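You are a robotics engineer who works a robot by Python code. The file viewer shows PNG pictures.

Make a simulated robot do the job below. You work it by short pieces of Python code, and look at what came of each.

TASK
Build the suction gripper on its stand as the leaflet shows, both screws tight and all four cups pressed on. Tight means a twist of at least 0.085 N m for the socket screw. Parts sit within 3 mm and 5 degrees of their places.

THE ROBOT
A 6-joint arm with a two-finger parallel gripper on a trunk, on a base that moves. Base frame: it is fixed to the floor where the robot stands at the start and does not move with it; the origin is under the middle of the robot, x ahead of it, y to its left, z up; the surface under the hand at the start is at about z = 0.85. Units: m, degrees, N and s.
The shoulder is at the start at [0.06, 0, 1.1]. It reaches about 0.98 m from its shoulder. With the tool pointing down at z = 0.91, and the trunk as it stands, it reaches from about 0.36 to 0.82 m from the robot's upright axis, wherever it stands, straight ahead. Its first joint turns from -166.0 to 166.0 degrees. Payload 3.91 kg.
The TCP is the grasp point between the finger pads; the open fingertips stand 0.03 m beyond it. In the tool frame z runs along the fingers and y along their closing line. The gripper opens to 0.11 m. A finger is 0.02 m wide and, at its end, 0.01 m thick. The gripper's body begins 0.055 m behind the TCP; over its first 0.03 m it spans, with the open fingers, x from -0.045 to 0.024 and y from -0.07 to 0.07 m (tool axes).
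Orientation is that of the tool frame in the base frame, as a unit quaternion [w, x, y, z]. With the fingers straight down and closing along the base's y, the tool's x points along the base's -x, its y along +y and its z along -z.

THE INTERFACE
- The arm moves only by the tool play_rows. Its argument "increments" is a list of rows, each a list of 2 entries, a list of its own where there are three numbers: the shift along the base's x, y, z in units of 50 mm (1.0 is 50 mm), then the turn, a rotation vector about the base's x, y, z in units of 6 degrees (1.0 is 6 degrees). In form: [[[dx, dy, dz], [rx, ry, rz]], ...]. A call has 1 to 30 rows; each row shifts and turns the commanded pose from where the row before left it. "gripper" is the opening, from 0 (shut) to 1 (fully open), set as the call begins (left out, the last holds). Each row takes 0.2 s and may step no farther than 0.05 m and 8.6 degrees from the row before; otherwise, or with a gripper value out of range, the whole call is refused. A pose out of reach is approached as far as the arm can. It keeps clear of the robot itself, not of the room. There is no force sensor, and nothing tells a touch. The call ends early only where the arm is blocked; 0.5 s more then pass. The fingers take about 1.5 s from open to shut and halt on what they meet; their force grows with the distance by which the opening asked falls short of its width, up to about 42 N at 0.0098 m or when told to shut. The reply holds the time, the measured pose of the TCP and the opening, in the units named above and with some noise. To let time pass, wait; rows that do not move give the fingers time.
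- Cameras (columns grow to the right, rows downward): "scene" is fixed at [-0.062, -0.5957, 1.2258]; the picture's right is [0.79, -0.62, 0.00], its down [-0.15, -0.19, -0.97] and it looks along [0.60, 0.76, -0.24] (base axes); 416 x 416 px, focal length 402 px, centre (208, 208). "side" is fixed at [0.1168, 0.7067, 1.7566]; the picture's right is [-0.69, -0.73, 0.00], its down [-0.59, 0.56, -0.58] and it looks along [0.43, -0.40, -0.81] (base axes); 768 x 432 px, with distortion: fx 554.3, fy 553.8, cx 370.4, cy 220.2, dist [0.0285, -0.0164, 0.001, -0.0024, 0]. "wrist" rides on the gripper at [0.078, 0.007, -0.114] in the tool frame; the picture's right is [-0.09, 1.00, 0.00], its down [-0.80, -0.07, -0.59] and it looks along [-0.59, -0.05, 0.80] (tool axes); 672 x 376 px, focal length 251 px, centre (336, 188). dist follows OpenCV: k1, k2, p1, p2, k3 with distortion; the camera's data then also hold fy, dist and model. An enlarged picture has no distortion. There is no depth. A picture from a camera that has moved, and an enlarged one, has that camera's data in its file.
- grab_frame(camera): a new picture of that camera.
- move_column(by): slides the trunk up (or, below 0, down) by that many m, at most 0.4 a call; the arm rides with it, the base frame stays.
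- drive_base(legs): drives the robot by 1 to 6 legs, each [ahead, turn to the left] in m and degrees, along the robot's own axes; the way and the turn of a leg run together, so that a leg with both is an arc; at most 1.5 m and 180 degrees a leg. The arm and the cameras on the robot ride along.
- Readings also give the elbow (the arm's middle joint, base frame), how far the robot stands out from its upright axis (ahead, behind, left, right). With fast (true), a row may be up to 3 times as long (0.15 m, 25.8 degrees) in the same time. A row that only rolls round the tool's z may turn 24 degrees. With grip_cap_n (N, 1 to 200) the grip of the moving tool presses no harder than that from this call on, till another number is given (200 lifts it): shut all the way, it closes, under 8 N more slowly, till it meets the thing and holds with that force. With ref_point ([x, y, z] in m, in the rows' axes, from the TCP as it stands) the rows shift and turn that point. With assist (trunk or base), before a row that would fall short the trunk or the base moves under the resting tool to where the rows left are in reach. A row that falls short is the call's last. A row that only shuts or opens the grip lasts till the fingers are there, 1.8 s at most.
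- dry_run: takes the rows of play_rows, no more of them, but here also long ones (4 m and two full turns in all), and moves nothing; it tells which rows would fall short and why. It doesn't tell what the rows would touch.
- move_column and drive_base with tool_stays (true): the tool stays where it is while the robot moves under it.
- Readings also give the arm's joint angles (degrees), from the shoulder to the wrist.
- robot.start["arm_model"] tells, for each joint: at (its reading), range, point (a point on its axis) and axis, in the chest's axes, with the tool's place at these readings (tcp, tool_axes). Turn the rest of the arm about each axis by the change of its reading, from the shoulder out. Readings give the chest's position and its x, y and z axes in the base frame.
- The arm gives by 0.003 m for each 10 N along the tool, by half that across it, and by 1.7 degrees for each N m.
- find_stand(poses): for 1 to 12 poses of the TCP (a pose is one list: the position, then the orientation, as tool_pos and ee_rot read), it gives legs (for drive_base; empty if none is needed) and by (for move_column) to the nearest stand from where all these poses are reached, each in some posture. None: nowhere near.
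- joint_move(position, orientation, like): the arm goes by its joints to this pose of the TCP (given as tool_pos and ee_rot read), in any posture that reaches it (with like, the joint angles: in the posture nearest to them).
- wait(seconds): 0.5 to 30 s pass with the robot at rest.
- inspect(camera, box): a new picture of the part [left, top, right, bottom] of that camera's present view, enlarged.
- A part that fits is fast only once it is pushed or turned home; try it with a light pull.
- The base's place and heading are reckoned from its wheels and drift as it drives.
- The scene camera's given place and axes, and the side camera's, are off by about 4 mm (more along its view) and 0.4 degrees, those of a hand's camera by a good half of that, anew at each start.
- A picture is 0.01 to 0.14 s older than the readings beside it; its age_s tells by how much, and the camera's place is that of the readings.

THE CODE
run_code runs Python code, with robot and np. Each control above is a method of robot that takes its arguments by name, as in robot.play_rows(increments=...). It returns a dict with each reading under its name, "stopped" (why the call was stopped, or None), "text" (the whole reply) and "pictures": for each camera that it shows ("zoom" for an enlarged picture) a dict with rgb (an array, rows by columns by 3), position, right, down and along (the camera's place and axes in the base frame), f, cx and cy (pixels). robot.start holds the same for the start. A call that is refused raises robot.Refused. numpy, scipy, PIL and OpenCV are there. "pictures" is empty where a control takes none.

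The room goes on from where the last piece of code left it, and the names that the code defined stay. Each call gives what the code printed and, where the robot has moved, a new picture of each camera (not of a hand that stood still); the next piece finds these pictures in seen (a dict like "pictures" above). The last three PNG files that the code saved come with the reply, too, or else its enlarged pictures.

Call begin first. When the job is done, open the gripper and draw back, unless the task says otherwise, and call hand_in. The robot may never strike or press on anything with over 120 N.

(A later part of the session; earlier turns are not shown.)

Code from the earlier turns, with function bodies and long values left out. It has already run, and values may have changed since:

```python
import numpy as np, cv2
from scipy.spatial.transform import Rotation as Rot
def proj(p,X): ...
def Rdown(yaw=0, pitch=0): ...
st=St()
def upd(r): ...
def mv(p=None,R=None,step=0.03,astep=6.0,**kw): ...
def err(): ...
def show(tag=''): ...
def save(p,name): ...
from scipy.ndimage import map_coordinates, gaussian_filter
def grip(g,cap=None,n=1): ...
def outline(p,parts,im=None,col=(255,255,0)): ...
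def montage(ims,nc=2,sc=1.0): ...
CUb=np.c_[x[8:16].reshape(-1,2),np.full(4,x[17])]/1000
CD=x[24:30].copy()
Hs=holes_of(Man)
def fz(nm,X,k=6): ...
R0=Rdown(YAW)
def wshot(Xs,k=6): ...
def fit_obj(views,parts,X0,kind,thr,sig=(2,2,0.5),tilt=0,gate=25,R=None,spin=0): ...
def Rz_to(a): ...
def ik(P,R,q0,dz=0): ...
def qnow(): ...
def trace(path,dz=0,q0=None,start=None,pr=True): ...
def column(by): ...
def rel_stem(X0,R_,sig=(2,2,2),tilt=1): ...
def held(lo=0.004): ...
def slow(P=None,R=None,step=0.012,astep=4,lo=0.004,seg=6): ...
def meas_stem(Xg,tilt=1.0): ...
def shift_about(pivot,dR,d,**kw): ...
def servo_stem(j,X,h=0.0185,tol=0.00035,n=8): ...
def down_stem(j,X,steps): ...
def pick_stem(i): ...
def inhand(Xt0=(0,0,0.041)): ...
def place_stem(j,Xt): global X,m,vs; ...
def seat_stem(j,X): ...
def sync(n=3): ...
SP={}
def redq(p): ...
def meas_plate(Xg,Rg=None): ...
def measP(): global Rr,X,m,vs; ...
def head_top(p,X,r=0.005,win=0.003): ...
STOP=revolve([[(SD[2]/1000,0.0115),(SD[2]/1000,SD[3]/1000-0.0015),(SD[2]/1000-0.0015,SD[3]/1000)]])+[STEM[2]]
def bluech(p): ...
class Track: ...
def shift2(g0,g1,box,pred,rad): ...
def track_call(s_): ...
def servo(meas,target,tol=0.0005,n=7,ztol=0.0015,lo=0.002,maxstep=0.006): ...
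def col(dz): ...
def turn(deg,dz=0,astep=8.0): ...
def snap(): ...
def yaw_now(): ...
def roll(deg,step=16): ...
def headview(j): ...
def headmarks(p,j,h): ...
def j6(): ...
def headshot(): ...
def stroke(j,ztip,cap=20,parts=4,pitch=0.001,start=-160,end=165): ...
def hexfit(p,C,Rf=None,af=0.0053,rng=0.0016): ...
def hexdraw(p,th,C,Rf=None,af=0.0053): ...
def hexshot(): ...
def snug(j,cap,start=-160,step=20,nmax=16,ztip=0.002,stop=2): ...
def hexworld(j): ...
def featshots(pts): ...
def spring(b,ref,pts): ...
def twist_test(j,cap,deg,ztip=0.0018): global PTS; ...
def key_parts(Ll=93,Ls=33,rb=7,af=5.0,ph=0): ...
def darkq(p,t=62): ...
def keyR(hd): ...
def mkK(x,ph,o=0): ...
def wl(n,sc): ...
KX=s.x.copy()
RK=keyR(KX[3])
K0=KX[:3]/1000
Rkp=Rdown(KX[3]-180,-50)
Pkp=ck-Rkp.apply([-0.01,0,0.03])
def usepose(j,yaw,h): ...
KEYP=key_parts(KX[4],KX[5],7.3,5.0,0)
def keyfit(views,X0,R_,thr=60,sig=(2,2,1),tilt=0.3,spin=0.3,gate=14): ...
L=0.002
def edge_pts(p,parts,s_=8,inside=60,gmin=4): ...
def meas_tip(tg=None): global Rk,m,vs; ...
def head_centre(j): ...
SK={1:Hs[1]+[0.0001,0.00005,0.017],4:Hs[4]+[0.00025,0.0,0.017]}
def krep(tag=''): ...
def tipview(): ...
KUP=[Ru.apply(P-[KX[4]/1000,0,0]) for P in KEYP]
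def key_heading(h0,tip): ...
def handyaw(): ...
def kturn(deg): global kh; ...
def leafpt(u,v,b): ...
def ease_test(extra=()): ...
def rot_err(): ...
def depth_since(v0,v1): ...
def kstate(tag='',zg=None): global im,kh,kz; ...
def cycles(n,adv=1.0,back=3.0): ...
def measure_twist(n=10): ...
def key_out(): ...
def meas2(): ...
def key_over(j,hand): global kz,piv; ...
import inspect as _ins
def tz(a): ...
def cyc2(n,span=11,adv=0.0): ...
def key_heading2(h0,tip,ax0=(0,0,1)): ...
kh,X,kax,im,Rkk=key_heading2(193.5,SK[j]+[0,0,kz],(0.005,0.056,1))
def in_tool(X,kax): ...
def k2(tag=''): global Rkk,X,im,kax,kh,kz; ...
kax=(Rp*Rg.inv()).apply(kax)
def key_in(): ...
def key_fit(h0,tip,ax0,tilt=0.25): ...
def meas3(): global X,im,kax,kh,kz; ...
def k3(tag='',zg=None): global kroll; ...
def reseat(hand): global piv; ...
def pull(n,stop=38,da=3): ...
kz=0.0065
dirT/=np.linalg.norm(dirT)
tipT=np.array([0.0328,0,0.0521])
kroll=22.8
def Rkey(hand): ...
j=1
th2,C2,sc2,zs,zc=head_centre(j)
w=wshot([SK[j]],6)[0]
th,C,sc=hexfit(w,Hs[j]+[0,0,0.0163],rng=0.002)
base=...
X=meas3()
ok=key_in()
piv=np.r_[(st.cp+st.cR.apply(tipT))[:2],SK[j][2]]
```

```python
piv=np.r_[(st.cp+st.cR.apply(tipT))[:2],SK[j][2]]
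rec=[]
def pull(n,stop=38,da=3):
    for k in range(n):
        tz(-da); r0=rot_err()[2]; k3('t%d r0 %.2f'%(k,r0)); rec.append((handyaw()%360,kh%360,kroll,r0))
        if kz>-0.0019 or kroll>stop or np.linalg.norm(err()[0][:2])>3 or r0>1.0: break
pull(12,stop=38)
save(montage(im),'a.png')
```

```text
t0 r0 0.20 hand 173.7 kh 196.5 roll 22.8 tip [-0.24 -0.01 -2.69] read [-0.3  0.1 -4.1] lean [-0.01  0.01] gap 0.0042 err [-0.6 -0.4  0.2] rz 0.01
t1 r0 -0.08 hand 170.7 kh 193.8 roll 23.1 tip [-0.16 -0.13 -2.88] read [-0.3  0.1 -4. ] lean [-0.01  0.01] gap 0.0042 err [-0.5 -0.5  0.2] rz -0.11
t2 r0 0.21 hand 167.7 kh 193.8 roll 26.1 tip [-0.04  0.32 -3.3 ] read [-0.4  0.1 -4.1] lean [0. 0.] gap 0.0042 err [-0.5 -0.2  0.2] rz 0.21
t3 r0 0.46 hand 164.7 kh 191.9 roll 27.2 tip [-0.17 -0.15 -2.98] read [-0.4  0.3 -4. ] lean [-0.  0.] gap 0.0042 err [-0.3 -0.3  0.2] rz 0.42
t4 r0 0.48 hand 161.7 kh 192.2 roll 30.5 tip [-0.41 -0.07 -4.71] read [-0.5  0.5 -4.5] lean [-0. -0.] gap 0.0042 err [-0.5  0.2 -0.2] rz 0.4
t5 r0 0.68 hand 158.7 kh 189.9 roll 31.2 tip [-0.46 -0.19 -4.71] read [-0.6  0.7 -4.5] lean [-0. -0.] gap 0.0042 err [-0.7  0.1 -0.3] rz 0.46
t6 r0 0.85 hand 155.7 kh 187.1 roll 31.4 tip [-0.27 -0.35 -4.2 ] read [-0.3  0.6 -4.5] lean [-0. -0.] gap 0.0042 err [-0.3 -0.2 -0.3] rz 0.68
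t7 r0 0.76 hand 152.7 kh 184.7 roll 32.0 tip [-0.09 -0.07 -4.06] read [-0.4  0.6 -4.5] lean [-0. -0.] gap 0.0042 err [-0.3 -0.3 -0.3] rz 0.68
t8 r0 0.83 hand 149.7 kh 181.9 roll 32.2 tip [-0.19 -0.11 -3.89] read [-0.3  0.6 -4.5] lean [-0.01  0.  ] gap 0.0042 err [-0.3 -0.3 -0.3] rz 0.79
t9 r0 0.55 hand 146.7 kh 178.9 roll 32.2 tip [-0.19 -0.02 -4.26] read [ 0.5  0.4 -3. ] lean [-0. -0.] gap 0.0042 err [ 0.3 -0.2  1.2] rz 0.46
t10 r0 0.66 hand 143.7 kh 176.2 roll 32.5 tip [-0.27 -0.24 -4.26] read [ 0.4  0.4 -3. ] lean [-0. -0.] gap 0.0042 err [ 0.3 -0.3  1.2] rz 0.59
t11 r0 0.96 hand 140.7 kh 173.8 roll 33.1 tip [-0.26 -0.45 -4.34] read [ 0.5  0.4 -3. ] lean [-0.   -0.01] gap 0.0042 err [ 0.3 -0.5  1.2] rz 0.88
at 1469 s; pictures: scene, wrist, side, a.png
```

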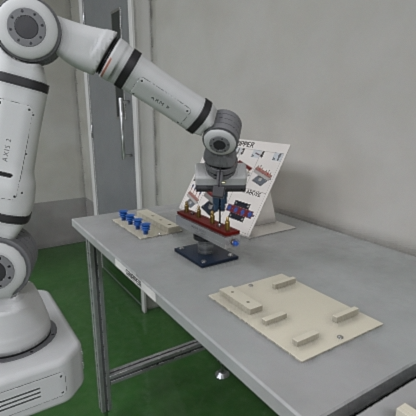

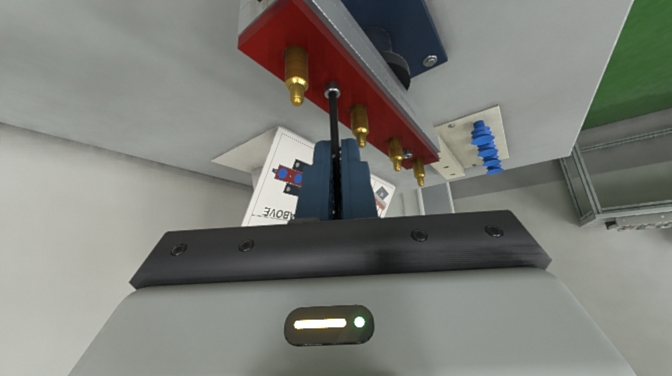

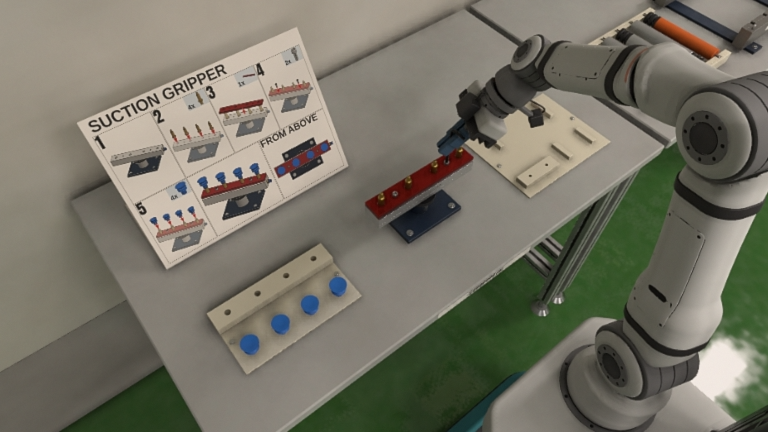

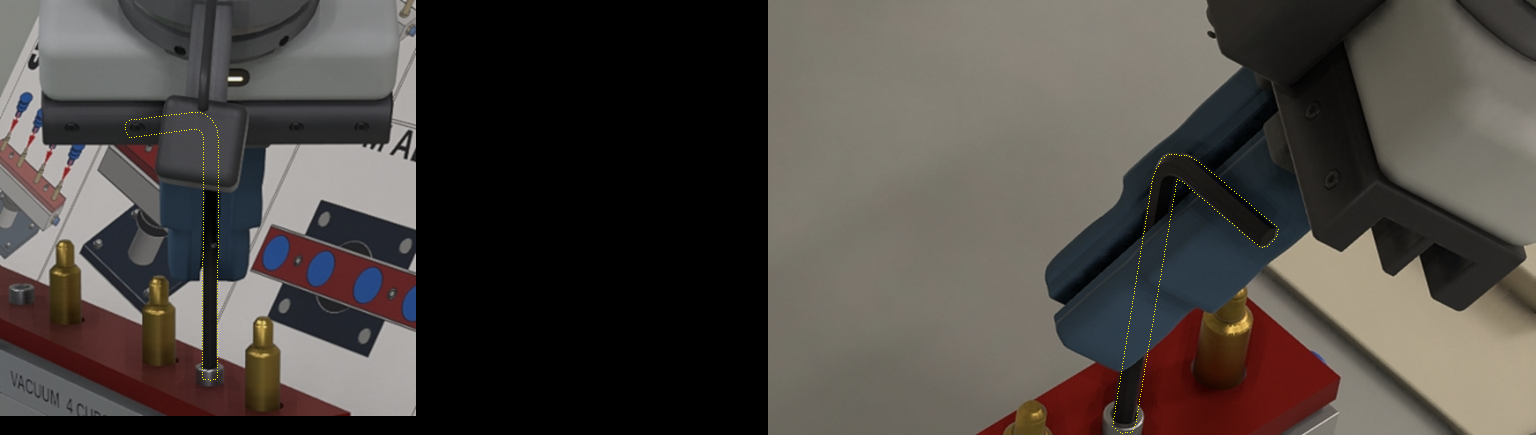

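```python
print('twist near %.2f'%((np.mean([r[3] for r in rec[5:]])-0.141)/1.7))
for k in range(4):
    tz(3); k3('u%d'%k)
    if kh%360>178.3: break
grip(0.012); upd(robot.wait(seconds=0.7)); print(st.gap)
kz=-0.0035; k2('open')
save(montage(im),'a.png')
```

```text
twist near 0.36
u0 hand 143.7 kh 174.5 roll 30.8 tip [-0.2  -0.36 -4.29] read [ 0.5  0.3 -3. ] lean [-0. -0.] gap 0.0042 err [ 0.3 -0.4  1.2] rz 0.14
u1 hand 146.7 kh 176.4 roll 29.7 tip [-0.54 -0.53 -4.28] read [ 0.4  0.1 -3. ] lean [-0.   -0.01] gap 0.0042 err [ 0.  -0.7  1.2] rz 0.13
u2 hand 149.7 kh 179.1 roll 29.4 tip [-0.4  -0.29 -4.25] read [ 0.4  0.  -3. ] lean [-0. -0.] gap 0.0042 err [ 0.1 -0.5  1.2] rz 0.15
0.0125
open hand 149.7 kh 179.1 roll 29.4 tip [-0.2   0.53  0.03] lean [-2.65 -0.2 ] gap 0.0125 err [-1.5 -0.9 -0.1]
tipT [ 0.0288 -0.0011  0.0496] dir [-0.559  0.042 -0.828]  crossing x=+10,0,-10: [array([0.01  , 0.0004, 0.0217]), array([0.    , 0.0011, 0.0069]), array([-0.01  ,  0.0019, -0.008 ])]
at 1475 s; pictures: scene, wrist, side, a.png
```

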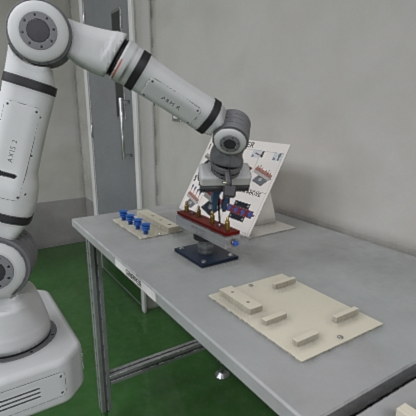

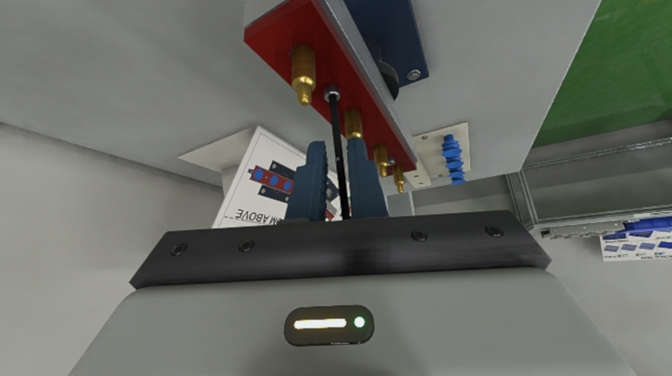

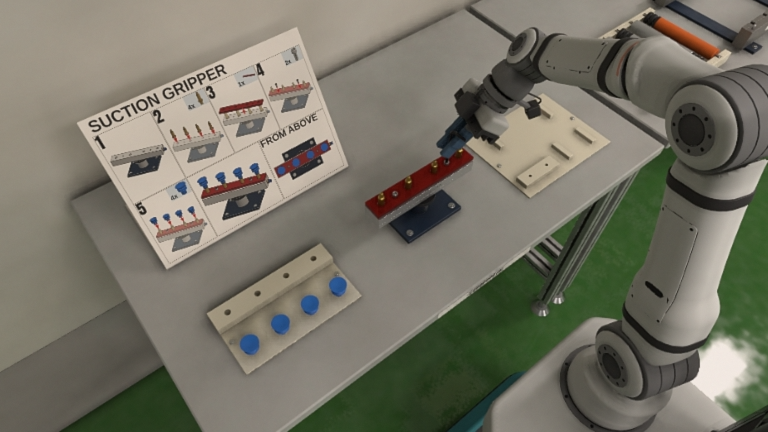

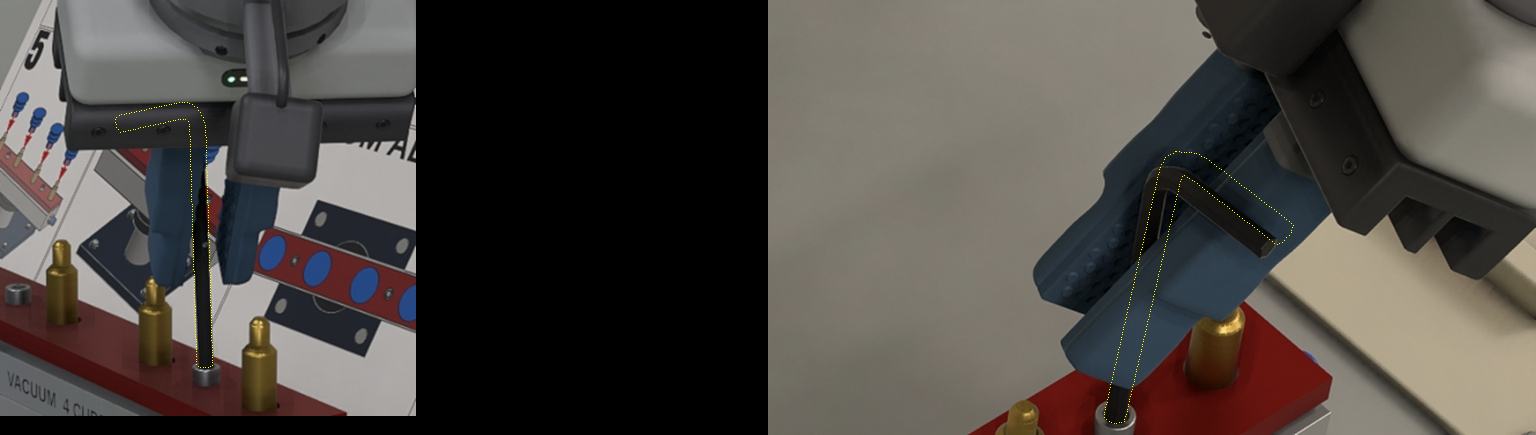

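```python
def key_stand(h0):
    global kh,X,kax,im,kz
    tip=SK[j]+[0,0,-0.0035]
    vs=[fz('scene',tip+[0,0,0.06],7),fz('side',tip+[0,0,0.07],8)]
    G=gaussian_filter(vs[1]['rgb'][...,2].astype(np.float32),2.5); G0=gaussian_filter(vs[0]['rgb'].max(2).astype(np.float32),1.5)
    P1=np.r_[np.c_[np.linspace(0.008,0.031,14),np.zeros(14),np.full(14,KX[4]/1000)],np.c_[np.zeros(5),np.zeros(5),np.linspace(0.078,0.088,5)]]
    P0=np.c_[np.zeros(8),np.zeros(8),np.linspace(0.008,0.035,8)]
    best=[]
    for lx in np.arange(-5,5.1,0.5):
        for ly in np.arange(-5,5.1,0.5):
            R1=Rz_to([np.radians(lx),np.radians(ly),1]); uv=proj(vs[0],tip+R1.apply(P0)); c0=map_coordinates(G0,[uv[:,1]-.5,uv[:,0]-.5],order=1,mode='nearest').mean()
            for h in np.arange(h0-6,h0+6.1,1.5):
                uv=proj(vs[1],tip+(R1*Rot.from_euler('z',h,degrees=True)).apply(P1)); best.append((c0*0.5+map_coordinates(G,[uv[:,1]-.5,uv[:,0]-.5],order=1,mode='nearest').mean(),lx,ly,h))
    c,lx,ly,h=min(best); X=tip; Rk=Rz_to([np.radians(lx),np.radians(ly),1])*Rot.from_euler('z',h,degrees=True)
    for s_ in (5,4,3):
        mm=[Rk.apply(P)+tip for P in KUP]
        X,Rk,m,q=fit_obj(vs,KUP,tip,lambda p:edge_pts(p,mm,s_,inside=50,gmin=2.5),0,sig=(0.1,0.1,0.1),tilt=1,spin=10,R=Rk,gate=30)
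    xa=Rk.apply([1,0,0]); kh=np.degrees(np.arctan2(xa[1],xa[0]))%360; kax=Rk.apply([0,0,1]); im=[outline(p,m) for p in vs]; kz=X[2]-SK[j][2]
    print('stand',lx,ly,h,'-> kh',round(kh,1),'roll',round((kh-handyaw()+180)%360-180,1),'lean',np.degrees(kax[:2]).round(2),((X-SK[j])*1000).round(2)); in_tool(X,kax)
grip(0.017); upd(robot.wait(seconds=0.7)); key_stand(179)
save(montage(im),'a.png')
```

```text
stand -2.5 1.0 179.0 -> kh 190.3 roll 40.6 lean [-2.83  2.63] [ 0.03 -0.03 -3.52]
tipT [ 0.0309 -0.0015  0.0527] dir [-0.591  0.07  -0.803]  crossing x=+10,0,-10: [array([0.01  , 0.0009, 0.0242]), array([0.    , 0.0021, 0.0106]), array([-0.01  ,  0.0033, -0.0029])]
at 1476 s; pictures: scene, wrist, side, a.png
```

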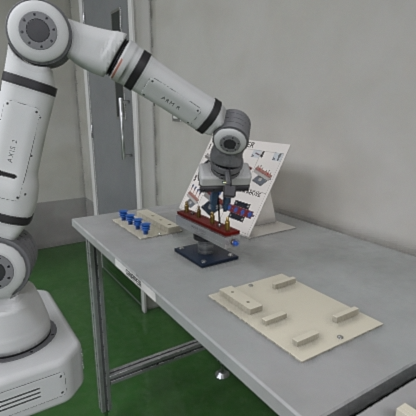

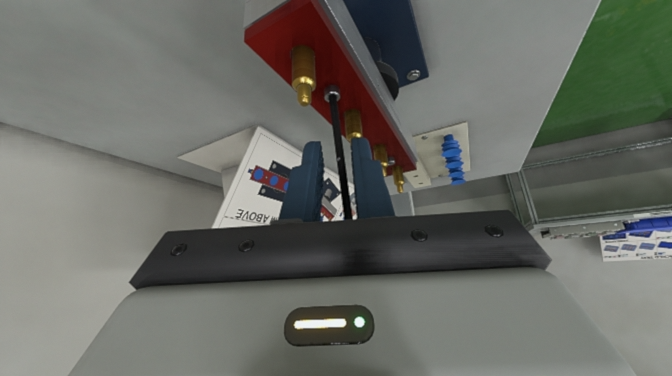

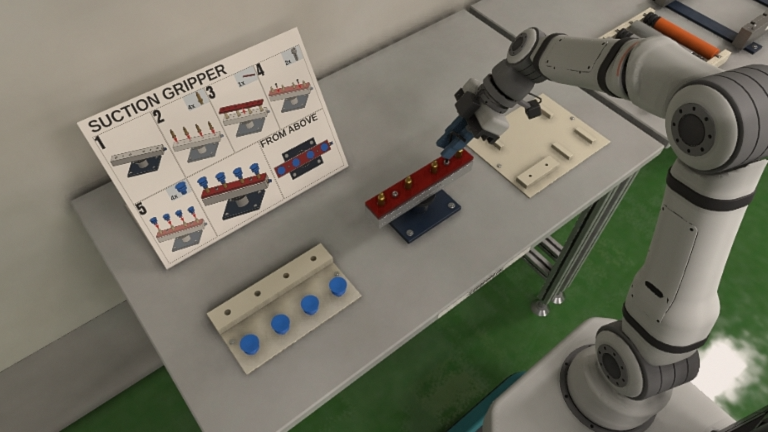

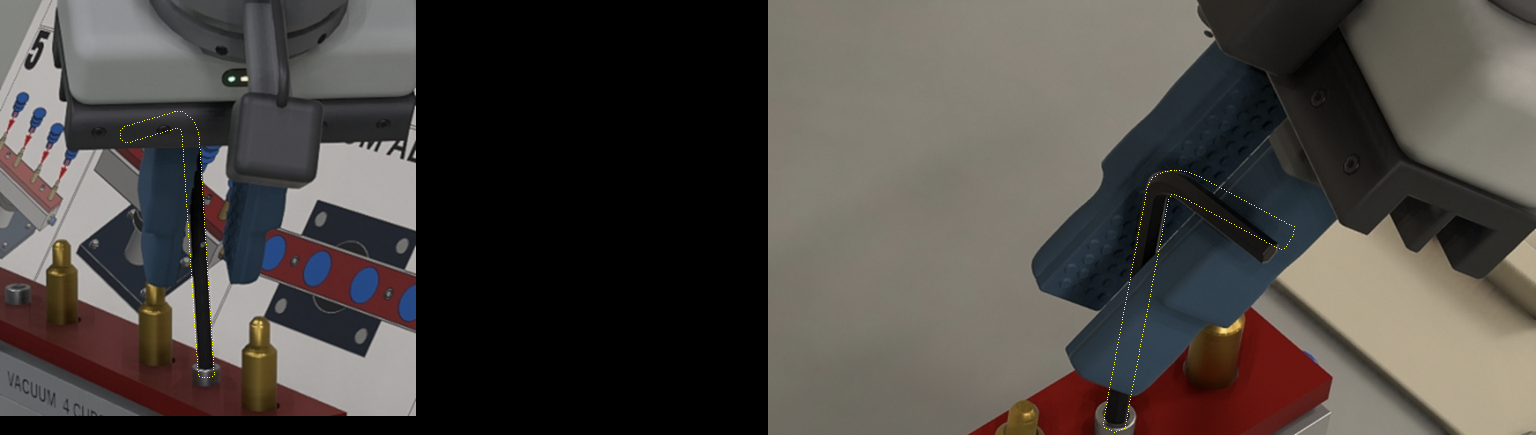

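```python
kax=np.array([np.radians(-2.8),np.radians(1.6),1]); kax/=np.linalg.norm(kax); kh=179.5
tipW=SK[j]+[0,0,-0.0034]
tipT_new=np.array([0.0398,0,0.0755])
Rn_=Rz_to(kax)*Rdown(kh-3-90,40)
p0,R_0=st.cp.copy(),st.cR; rv=(Rn_*R_0.inv()).as_rotvec(); tT0=R_0.inv().apply(tipW-p0)
for f in (0.33,0.67,1.0):
    Rf=Rot.from_rotvec(rv*f)*R_0
    mv(tipW-Rf.apply(tT0+(tipT_new-tT0)*f),Rf,step=0.003,astep=2)
upd(robot.wait(seconds=0.5)); key_stand(179.5)
c=st.p+st.cR.apply([0,0,0.02])
save(montage(im+[wshot([c],3)[0]['rgb']]),'a.png')
```

```text
stand -4.0 2.5 181.0 -> kh 180.3 roll 3.8 lean [-4.25  3.34] [ 0.03 -0.01 -3.46]
tipT [ 0.0392 -0.0014  0.0793] dir [-0.664  0.027 -0.747]  crossing x=+10,0,-10: [array([ 0.01  , -0.0002,  0.0465]), array([0.    , 0.0002, 0.0353]), array([-0.01  ,  0.0006,  0.024 ])]
at 1481 s; pictures: scene, wrist, side, a.png
```

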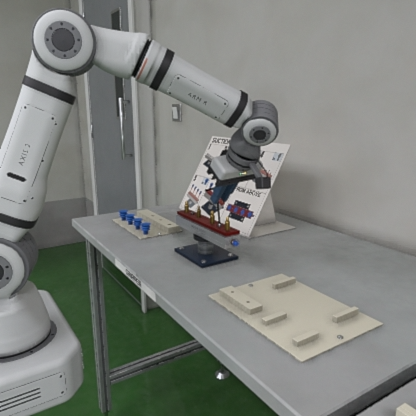

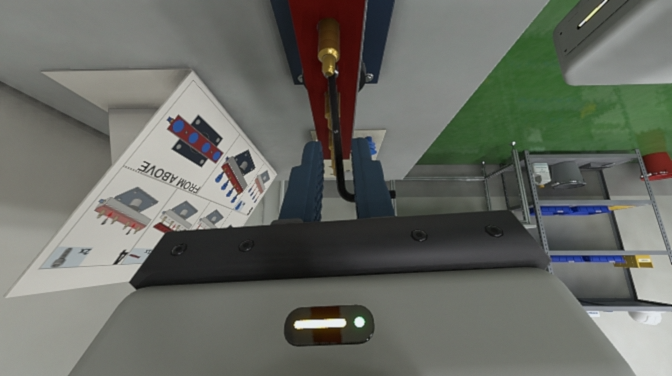

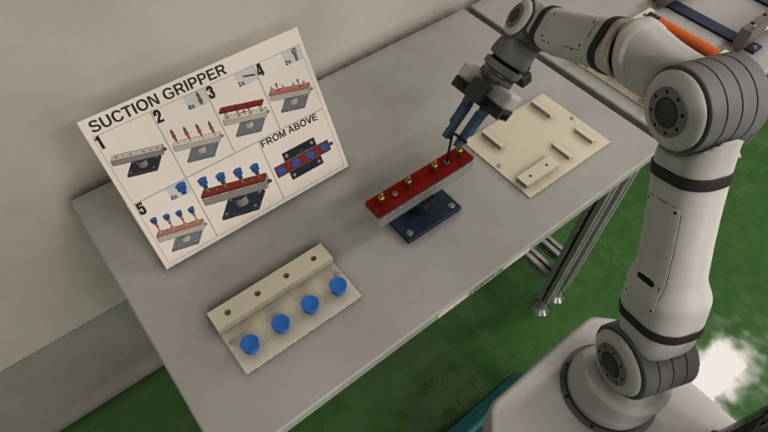

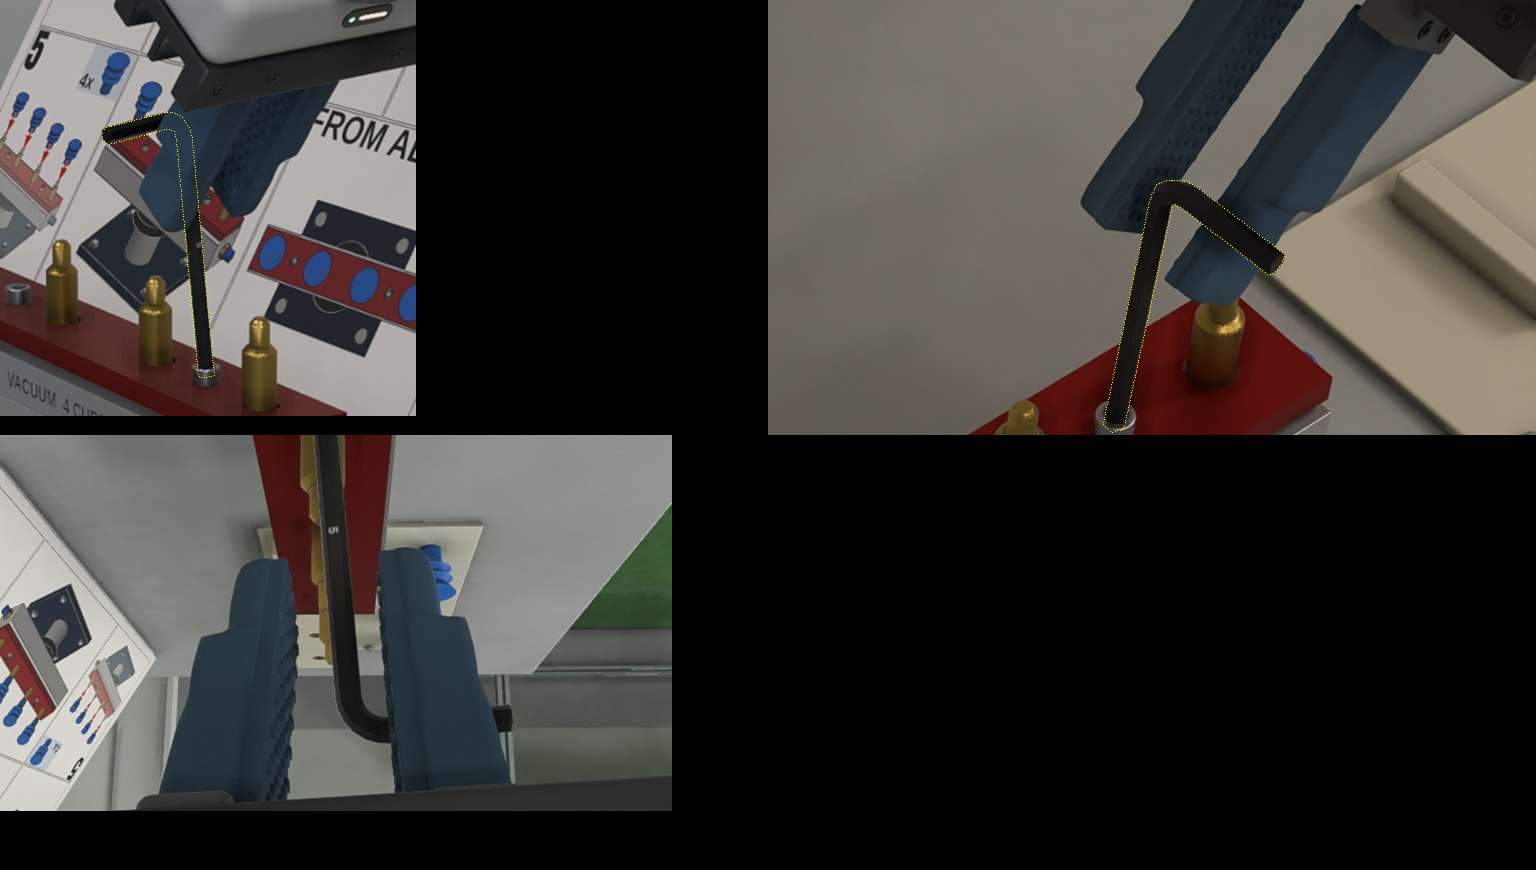

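```python
show(); st.cp=st.cp+0.8*(st.p-st.cp)
Rn_=Rz_to(kax)*Rdown(kh-3-90,40)
mv(tipW-Rn_.apply(tipT_new),Rn_,step=0.002,astep=1); upd(robot.wait(seconds=0.5)); key_stand(180)
grip(0,200); upd(robot.wait(seconds=0.7)); print(st.gap); key_stand(181)
shift_about(SK[j]+[0,0,-0.002],Rz_to(kax).inv(),np.zeros(3),astep=1.2); upd(robot.wait(seconds=0.5)); key_stand(181)
col(0.004); col(0.01); kz=0.0105; k2('up')
save(montage(im),'a.png')
```

```text
p [0.5256 0.0875 1.0351] err mm [-1.64 -2.78  2.46] deg [ 0.2  -0.22  0.06] gap 0.0174 t 1480.6
stand -4.5 3.5 178.5 -> kh 180.3 roll 2.8 lean [-4.24  3.34] [ 0.03 -0.01 -3.46]
tipT [ 0.0385 -0.0012  0.0745] dir [-0.643 -0.    -0.766]  crossing x=+10,0,-10: [array([ 0.01  , -0.0012,  0.0406]), array([ 0.    , -0.0012,  0.0286]), array([-0.01  , -0.0012,  0.0167])]
0.0043
stand -4.0 1.5 176.5 -> kh 180.9 roll 3.5 lean [-4.33  3.48] [ 0.02 -0.02 -3.45]
tipT [ 0.0387 -0.0008  0.0741] dir [-0.645  0.002 -0.764]  crossing x=+10,0,-10: [array([ 0.01  , -0.0007,  0.04  ]), array([ 0.    , -0.0007,  0.0282]), array([-0.01  , -0.0007,  0.0163])]
stand 0.5 -1.5 176.5 -> kh 180.8 roll 3.5 lean [0.06 0.67] [-0.03 -0.   -3.42]
tipT [ 0.0395 -0.      0.0739] dir [-0.654  0.001 -0.757]  crossing x=+10,0,-10: [array([0.01  , 0.    , 0.0398]), array([0.    , 0.0001, 0.0282]), array([-0.01  ,  0.0001,  0.0166])]
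up hand 177.3 kh 179.5 roll 2.2 tip [ 0.32  0.29 11.06] lean [0.12 0.1 ] gap 0.0043 err [ 1.2  0.8 -1.8]
tipT [0.0388 0.0008 0.0734] dir [-0.646 -0.    -0.763]  crossing x=+10,0,-10: [array([0.01  , 0.0007, 0.0393]), array([0.    , 0.0007, 0.0275]), array([-0.01  ,  0.0007,  0.0157])]
at 1488 s; pictures: scene, wrist, side, a.png
```

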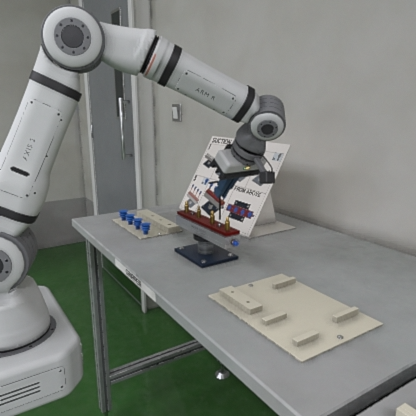

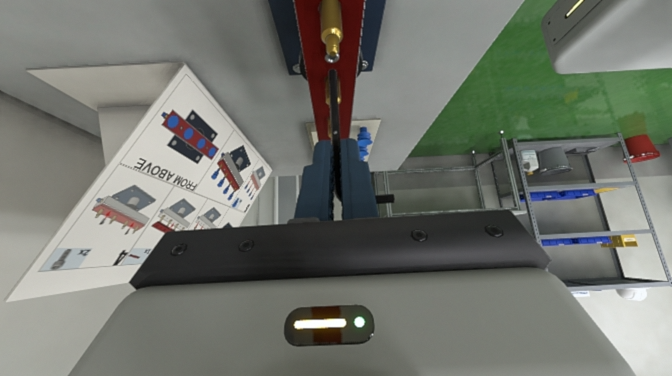

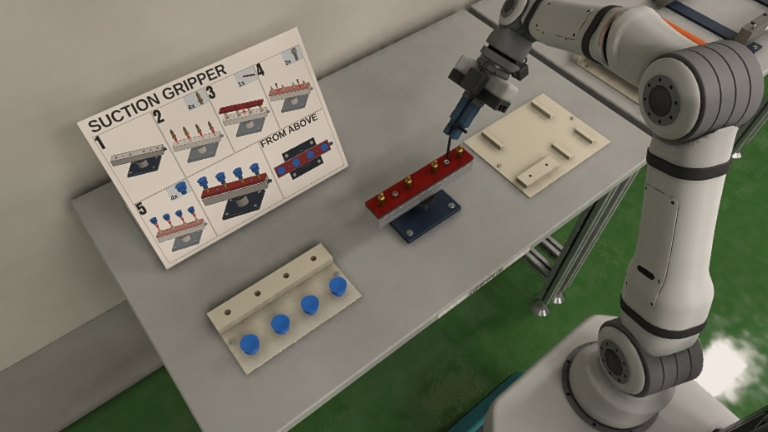

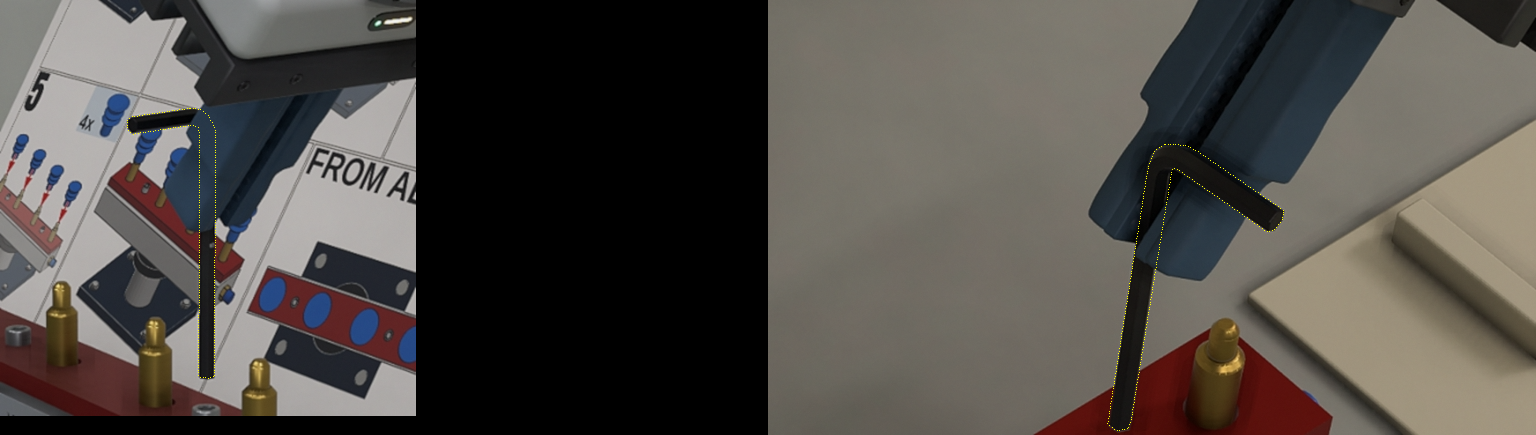

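```python
tipT=np.array([0.0391,0,0.074])
w=wshot([SK[j]],6)[0]; th,C,sc=hexfit(w,Hs[j]+[0,0,0.0163],rng=0.002); print('near wrist',th,sc)
slow(st.cp+[0,0,0.045],lo=L); sync(2)
slow([0.47,-0.03,1.09],Rdown(72.8,0),lo=L); show()
print('near',head_centre(1)[0],'far',head_centre(4)[0])
print({k:v for k,v in st.r.items() if 'chest' in k or 'joint' in k or 'column' in k},{k:v for k,v in robot.start.items() if 'chest' in k or 'column' in k})
```

```text
near wrist 27.86161211848423 0.47380165876286684
sync [ 0.3  0.1 -2.4] [ 0.17 -0.24  0.03]
 p [ 0.4698 -0.0285  1.0918] err mm [-0.2  1.5  1.8] deg [-0.3   0.21 -0.05] gap 0.0043 t 1494.1
near 30.840864787467833 far 49.62999208727698
{'joint angles': [21.8, 7.0, 0.0, 98.0, -0.4, 75.0, -99.8], "joints allow a turn about the tool's z of": [270.0, -70.0], 'chest position': [0.0068, 0.1841, 0.9637], 'chest axes': [[0.9956, -0.0939, -0.0001], [0.0939, 0.9956, 0.0], [0.0001, 0.0, 1.0]]} {'chest position': [-0.0003, -0.0002, 1.1004], 'chest axes': [[1.0, 0.0, 0.0], [0.0, 1.0, 0.0], [0.0, 0.0, 1.0]]}
at 1494 s; pictures: scene, wrist, side, 3623_zoom.png, 3624_zoom.png, 3625_zoom.png
```

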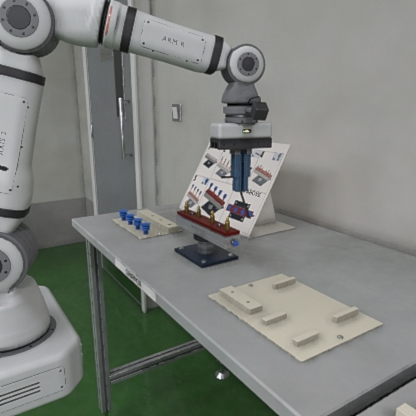

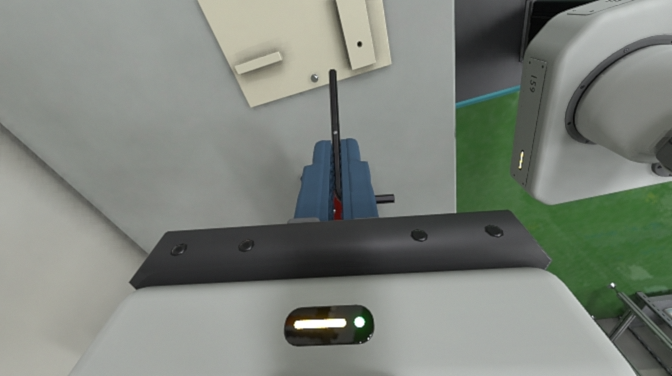

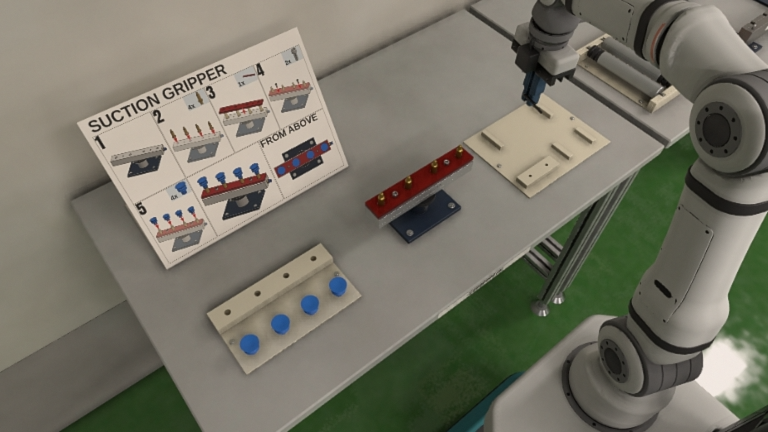

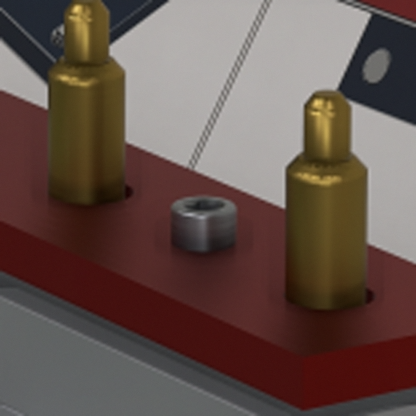

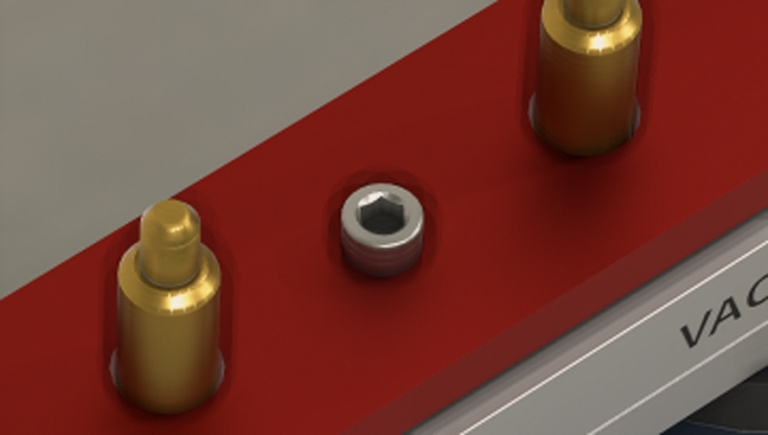

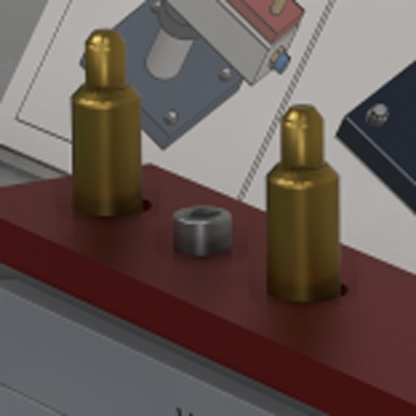

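```python
slow([0.46,-0.05,1.09],Rdown(-17,0),lo=L); column(0.1004+1-st.r['chest position'][2]); held(L)
slow([0.44,-0.12,1.09],Rdown(-106.8,0),lo=L)
slow(np.array(Pkp)+[0,0,0.15],Rkp,lo=L); sync(2)
slow(np.array(Pkp)+[0,0,0.03],Rkp,lo=L); upd(robot.wait(seconds=0.5)); show()
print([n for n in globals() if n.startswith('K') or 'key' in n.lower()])
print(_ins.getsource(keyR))
save(montage([fz('scene',K0+[0,-0.0,0.015],6)['rgb'],fz('side',K0+[0,0,0.015],8)['rgb']]),'a.png')
```

```text
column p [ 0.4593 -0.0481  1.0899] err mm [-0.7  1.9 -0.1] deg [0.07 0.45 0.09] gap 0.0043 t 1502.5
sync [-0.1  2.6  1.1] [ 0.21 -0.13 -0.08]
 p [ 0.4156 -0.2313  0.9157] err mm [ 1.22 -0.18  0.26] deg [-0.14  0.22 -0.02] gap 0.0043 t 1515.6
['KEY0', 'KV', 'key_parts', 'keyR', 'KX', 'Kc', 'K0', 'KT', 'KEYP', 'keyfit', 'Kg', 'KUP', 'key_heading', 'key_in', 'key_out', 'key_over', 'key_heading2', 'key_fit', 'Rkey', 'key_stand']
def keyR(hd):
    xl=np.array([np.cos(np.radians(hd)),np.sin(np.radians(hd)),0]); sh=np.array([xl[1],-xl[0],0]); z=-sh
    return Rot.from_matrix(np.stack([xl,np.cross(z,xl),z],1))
at 1516 s; pictures: scene, wrist, side, a.png
```

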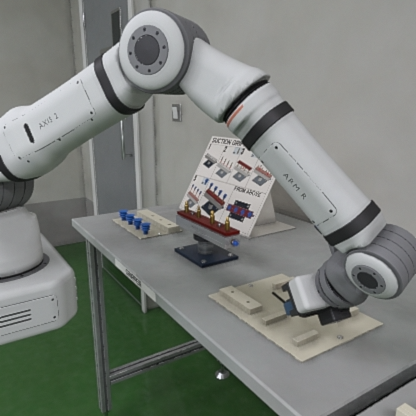

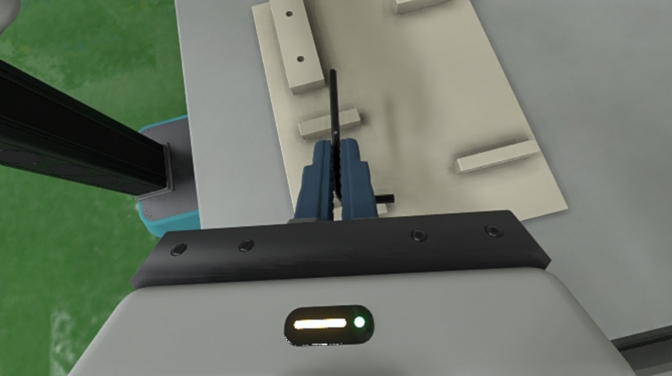

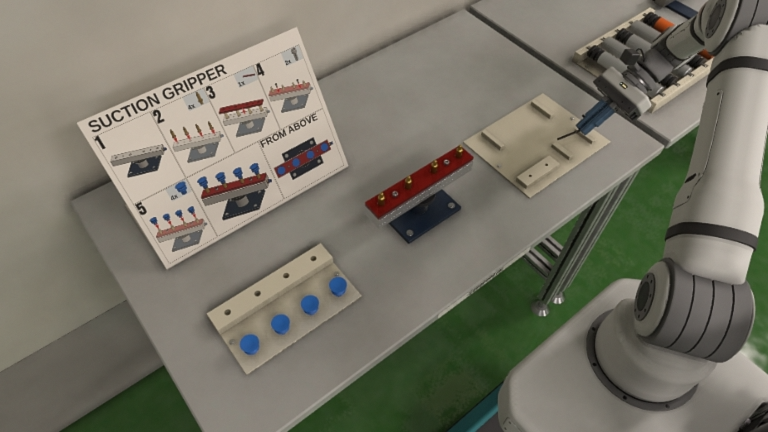

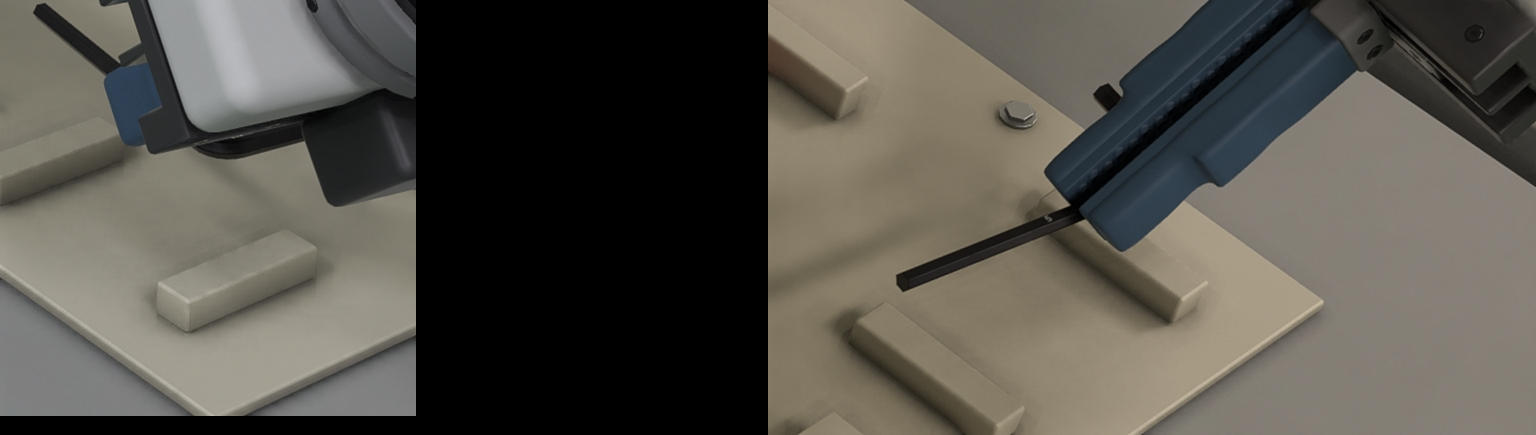

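```python
tip0=K0+RK.apply([KX[4]/1000,0,0]); Pk=tip0-Rkp.apply(tipT); print(Pk,Pkp,Rkp.apply([0.646,0,0.763]))
slow(Pk+[0,0,0.008],Rkp,step=0.006,lo=L); upd(robot.wait(seconds=0.5)); show()
vv=[fz('scene',K0+[0.01,0.03,0.005],7),fz('side',K0+[0.01,0.03,0.005],10)]
mm=[RK.apply(P)+K0+[0,0,0.008] for P in KEYP]
save(montage([outline(p,mm) for p in vv]),'a.png')
```

```text
[ 0.4151 -0.2288  0.8843] [ 0.4144 -0.2311  0.8854] [0.2884 0.9572 0.0044]
 p [ 0.4161 -0.2293  0.8922] err mm [ 1.02 -0.49 -0.12] deg [-0.14  0.22 -0.02] gap 0.0043 t 1517.7
at 1518 s; pictures: scene, wrist, side, a.png
```

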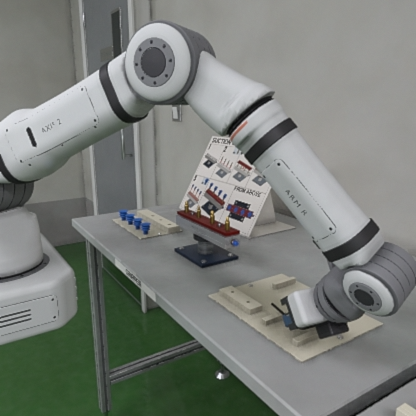

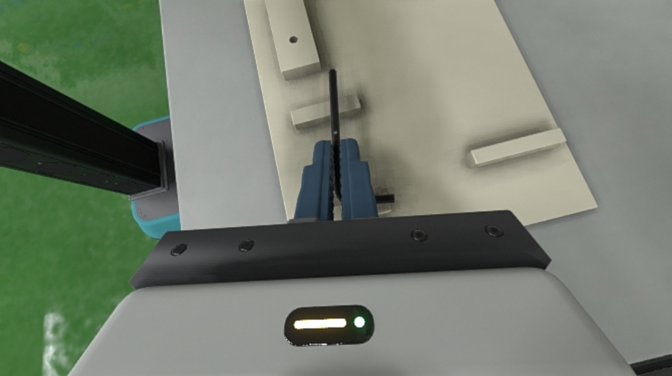

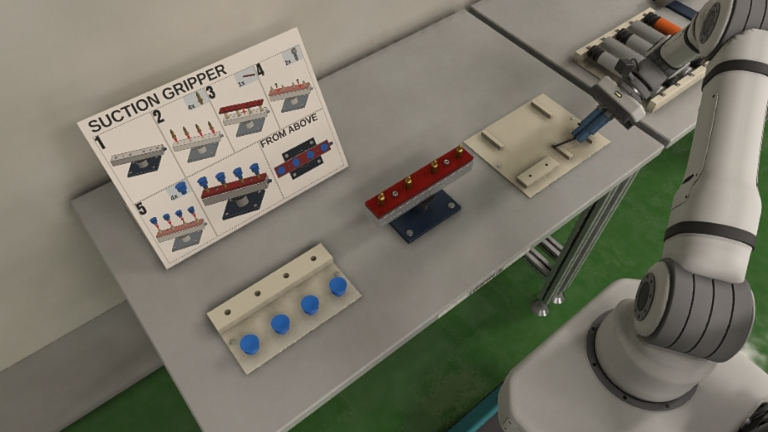

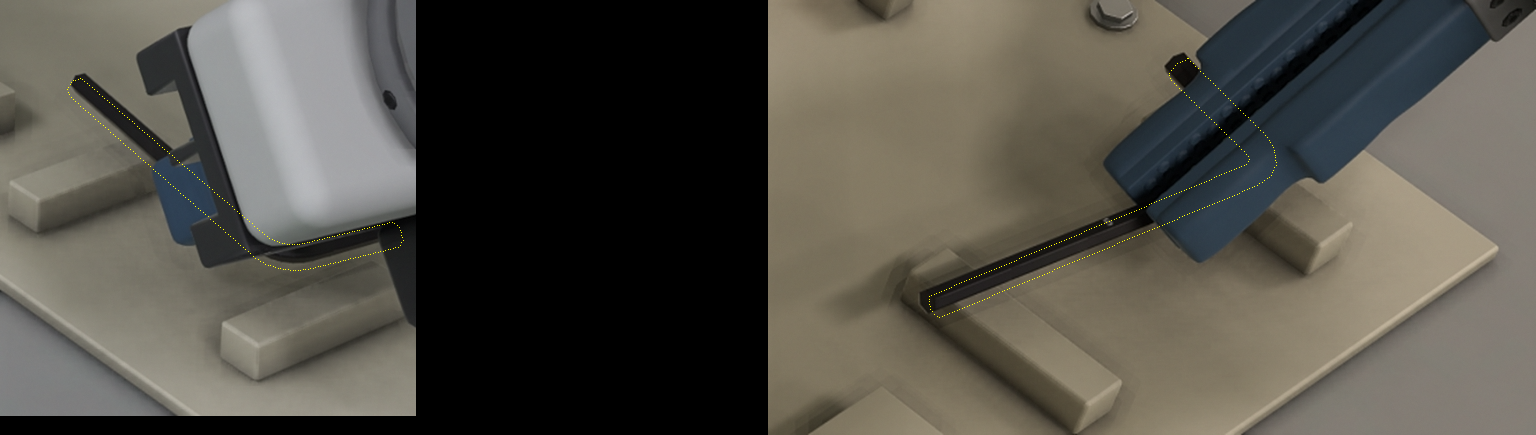

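```python
mv(Pk+[-0.0015,0,0.004],step=0.002); mv(Pk+[-0.0015,0,0.0007],step=0.001); upd(robot.wait(seconds=0.5)); show()
grip(0.016); upd(robot.wait(seconds=0.8)); print(st.gap)
mv(st.cp+[0,0,0.02],step=0.004); mv(np.array(Pkp)+[0,0,0.15],step=0.02); upd(robot.wait(seconds=0.5))
vv=[fz('scene',K0+[0.01,0.03,0.005],7),fz('side',K0+[0.01,0.03,0.005],10)]
mm=[RK.apply(P)+K0 for P in KEYP]
save(montage([outline(p,mm) for p in vv]),'a.png')
```

```text
p [ 0.4143 -0.2285  0.8857] err mm [0.72 0.31 0.68] deg [-0.17  0.26 -0.08] gap 0.0043 t 1520.2
0.0156
at 1525 s; pictures: scene, wrist, side, a.png
```

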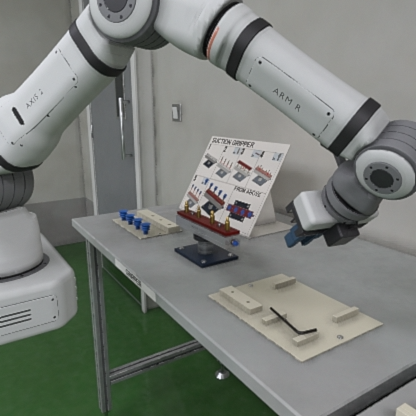

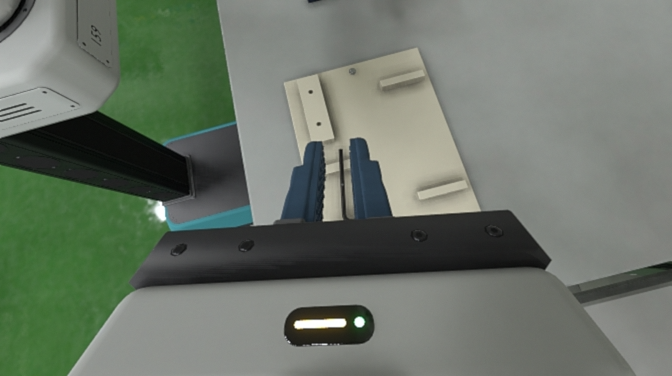

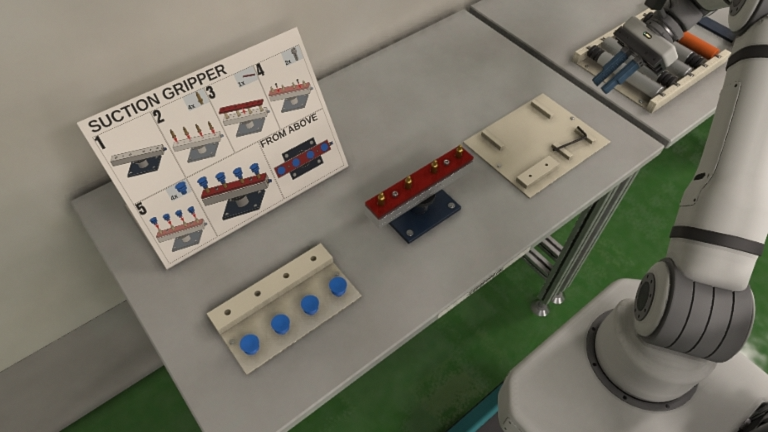

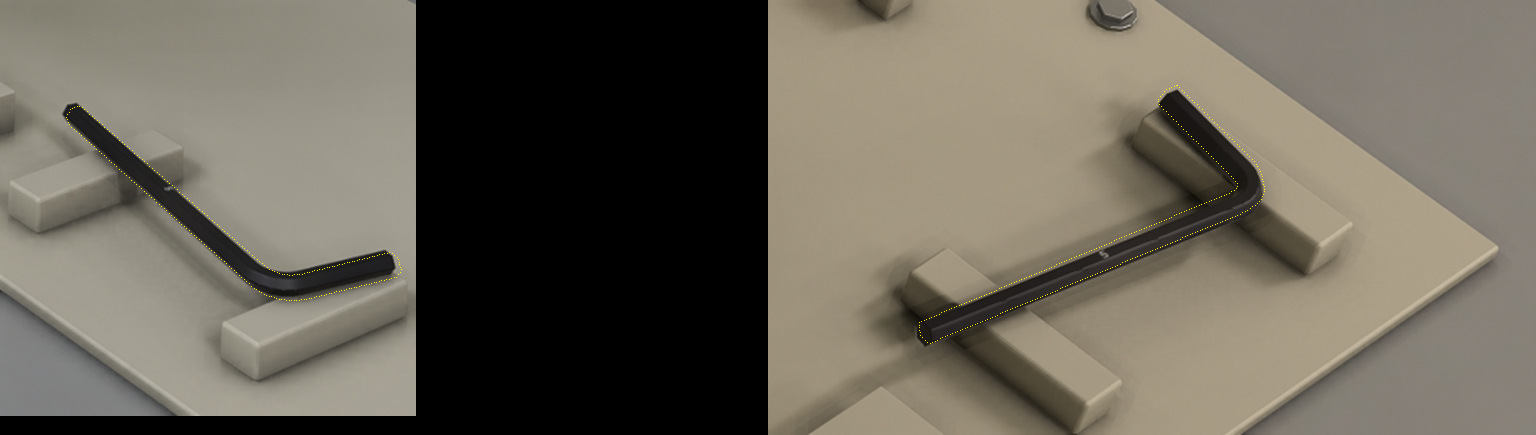

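```python
mv([0.44,-0.12,1.09],Rdown(-106.8,0),step=0.02,astep=5); mv([0.48,0.0,1.12],R0,step=0.02,astep=6)
mv(np.r_[CUb[0][:2],1.08],R0,step=0.03,gripper=0.4); sync(2)
print(CD, SP, type(STOP), len(STOP))
a=robot.inspect(camera='side',box=[130,150,350,274])['pictures']['zoom']['rgb']
save(montage([a]+[p['rgb'] for p in [fz('scene',CUb[0]+[0,0,0.015],16),fz('side',CUb[0]+[0,0,0.015],12),wshot([CUb[0]+[0,0,0.015]],5)[0]]]),'a.png')
```

```text
sync [-0.   1.9 -0.1] [-0.18 -0.05  0.  ]
[15.9284 30.151  13.4284 21.5098 13.7726  7.5895] {0: array([0.5288, 0.0741, 0.9357]), 2: array([0.5358, 0.1379, 0.9357]), 3: array([0.5427, 0.2022, 0.9357]), 5: array([0.5493, 0.2654, 0.9358])} <class 'list'> 2
at 1536 s; pictures: scene, wrist, side, a.png
```

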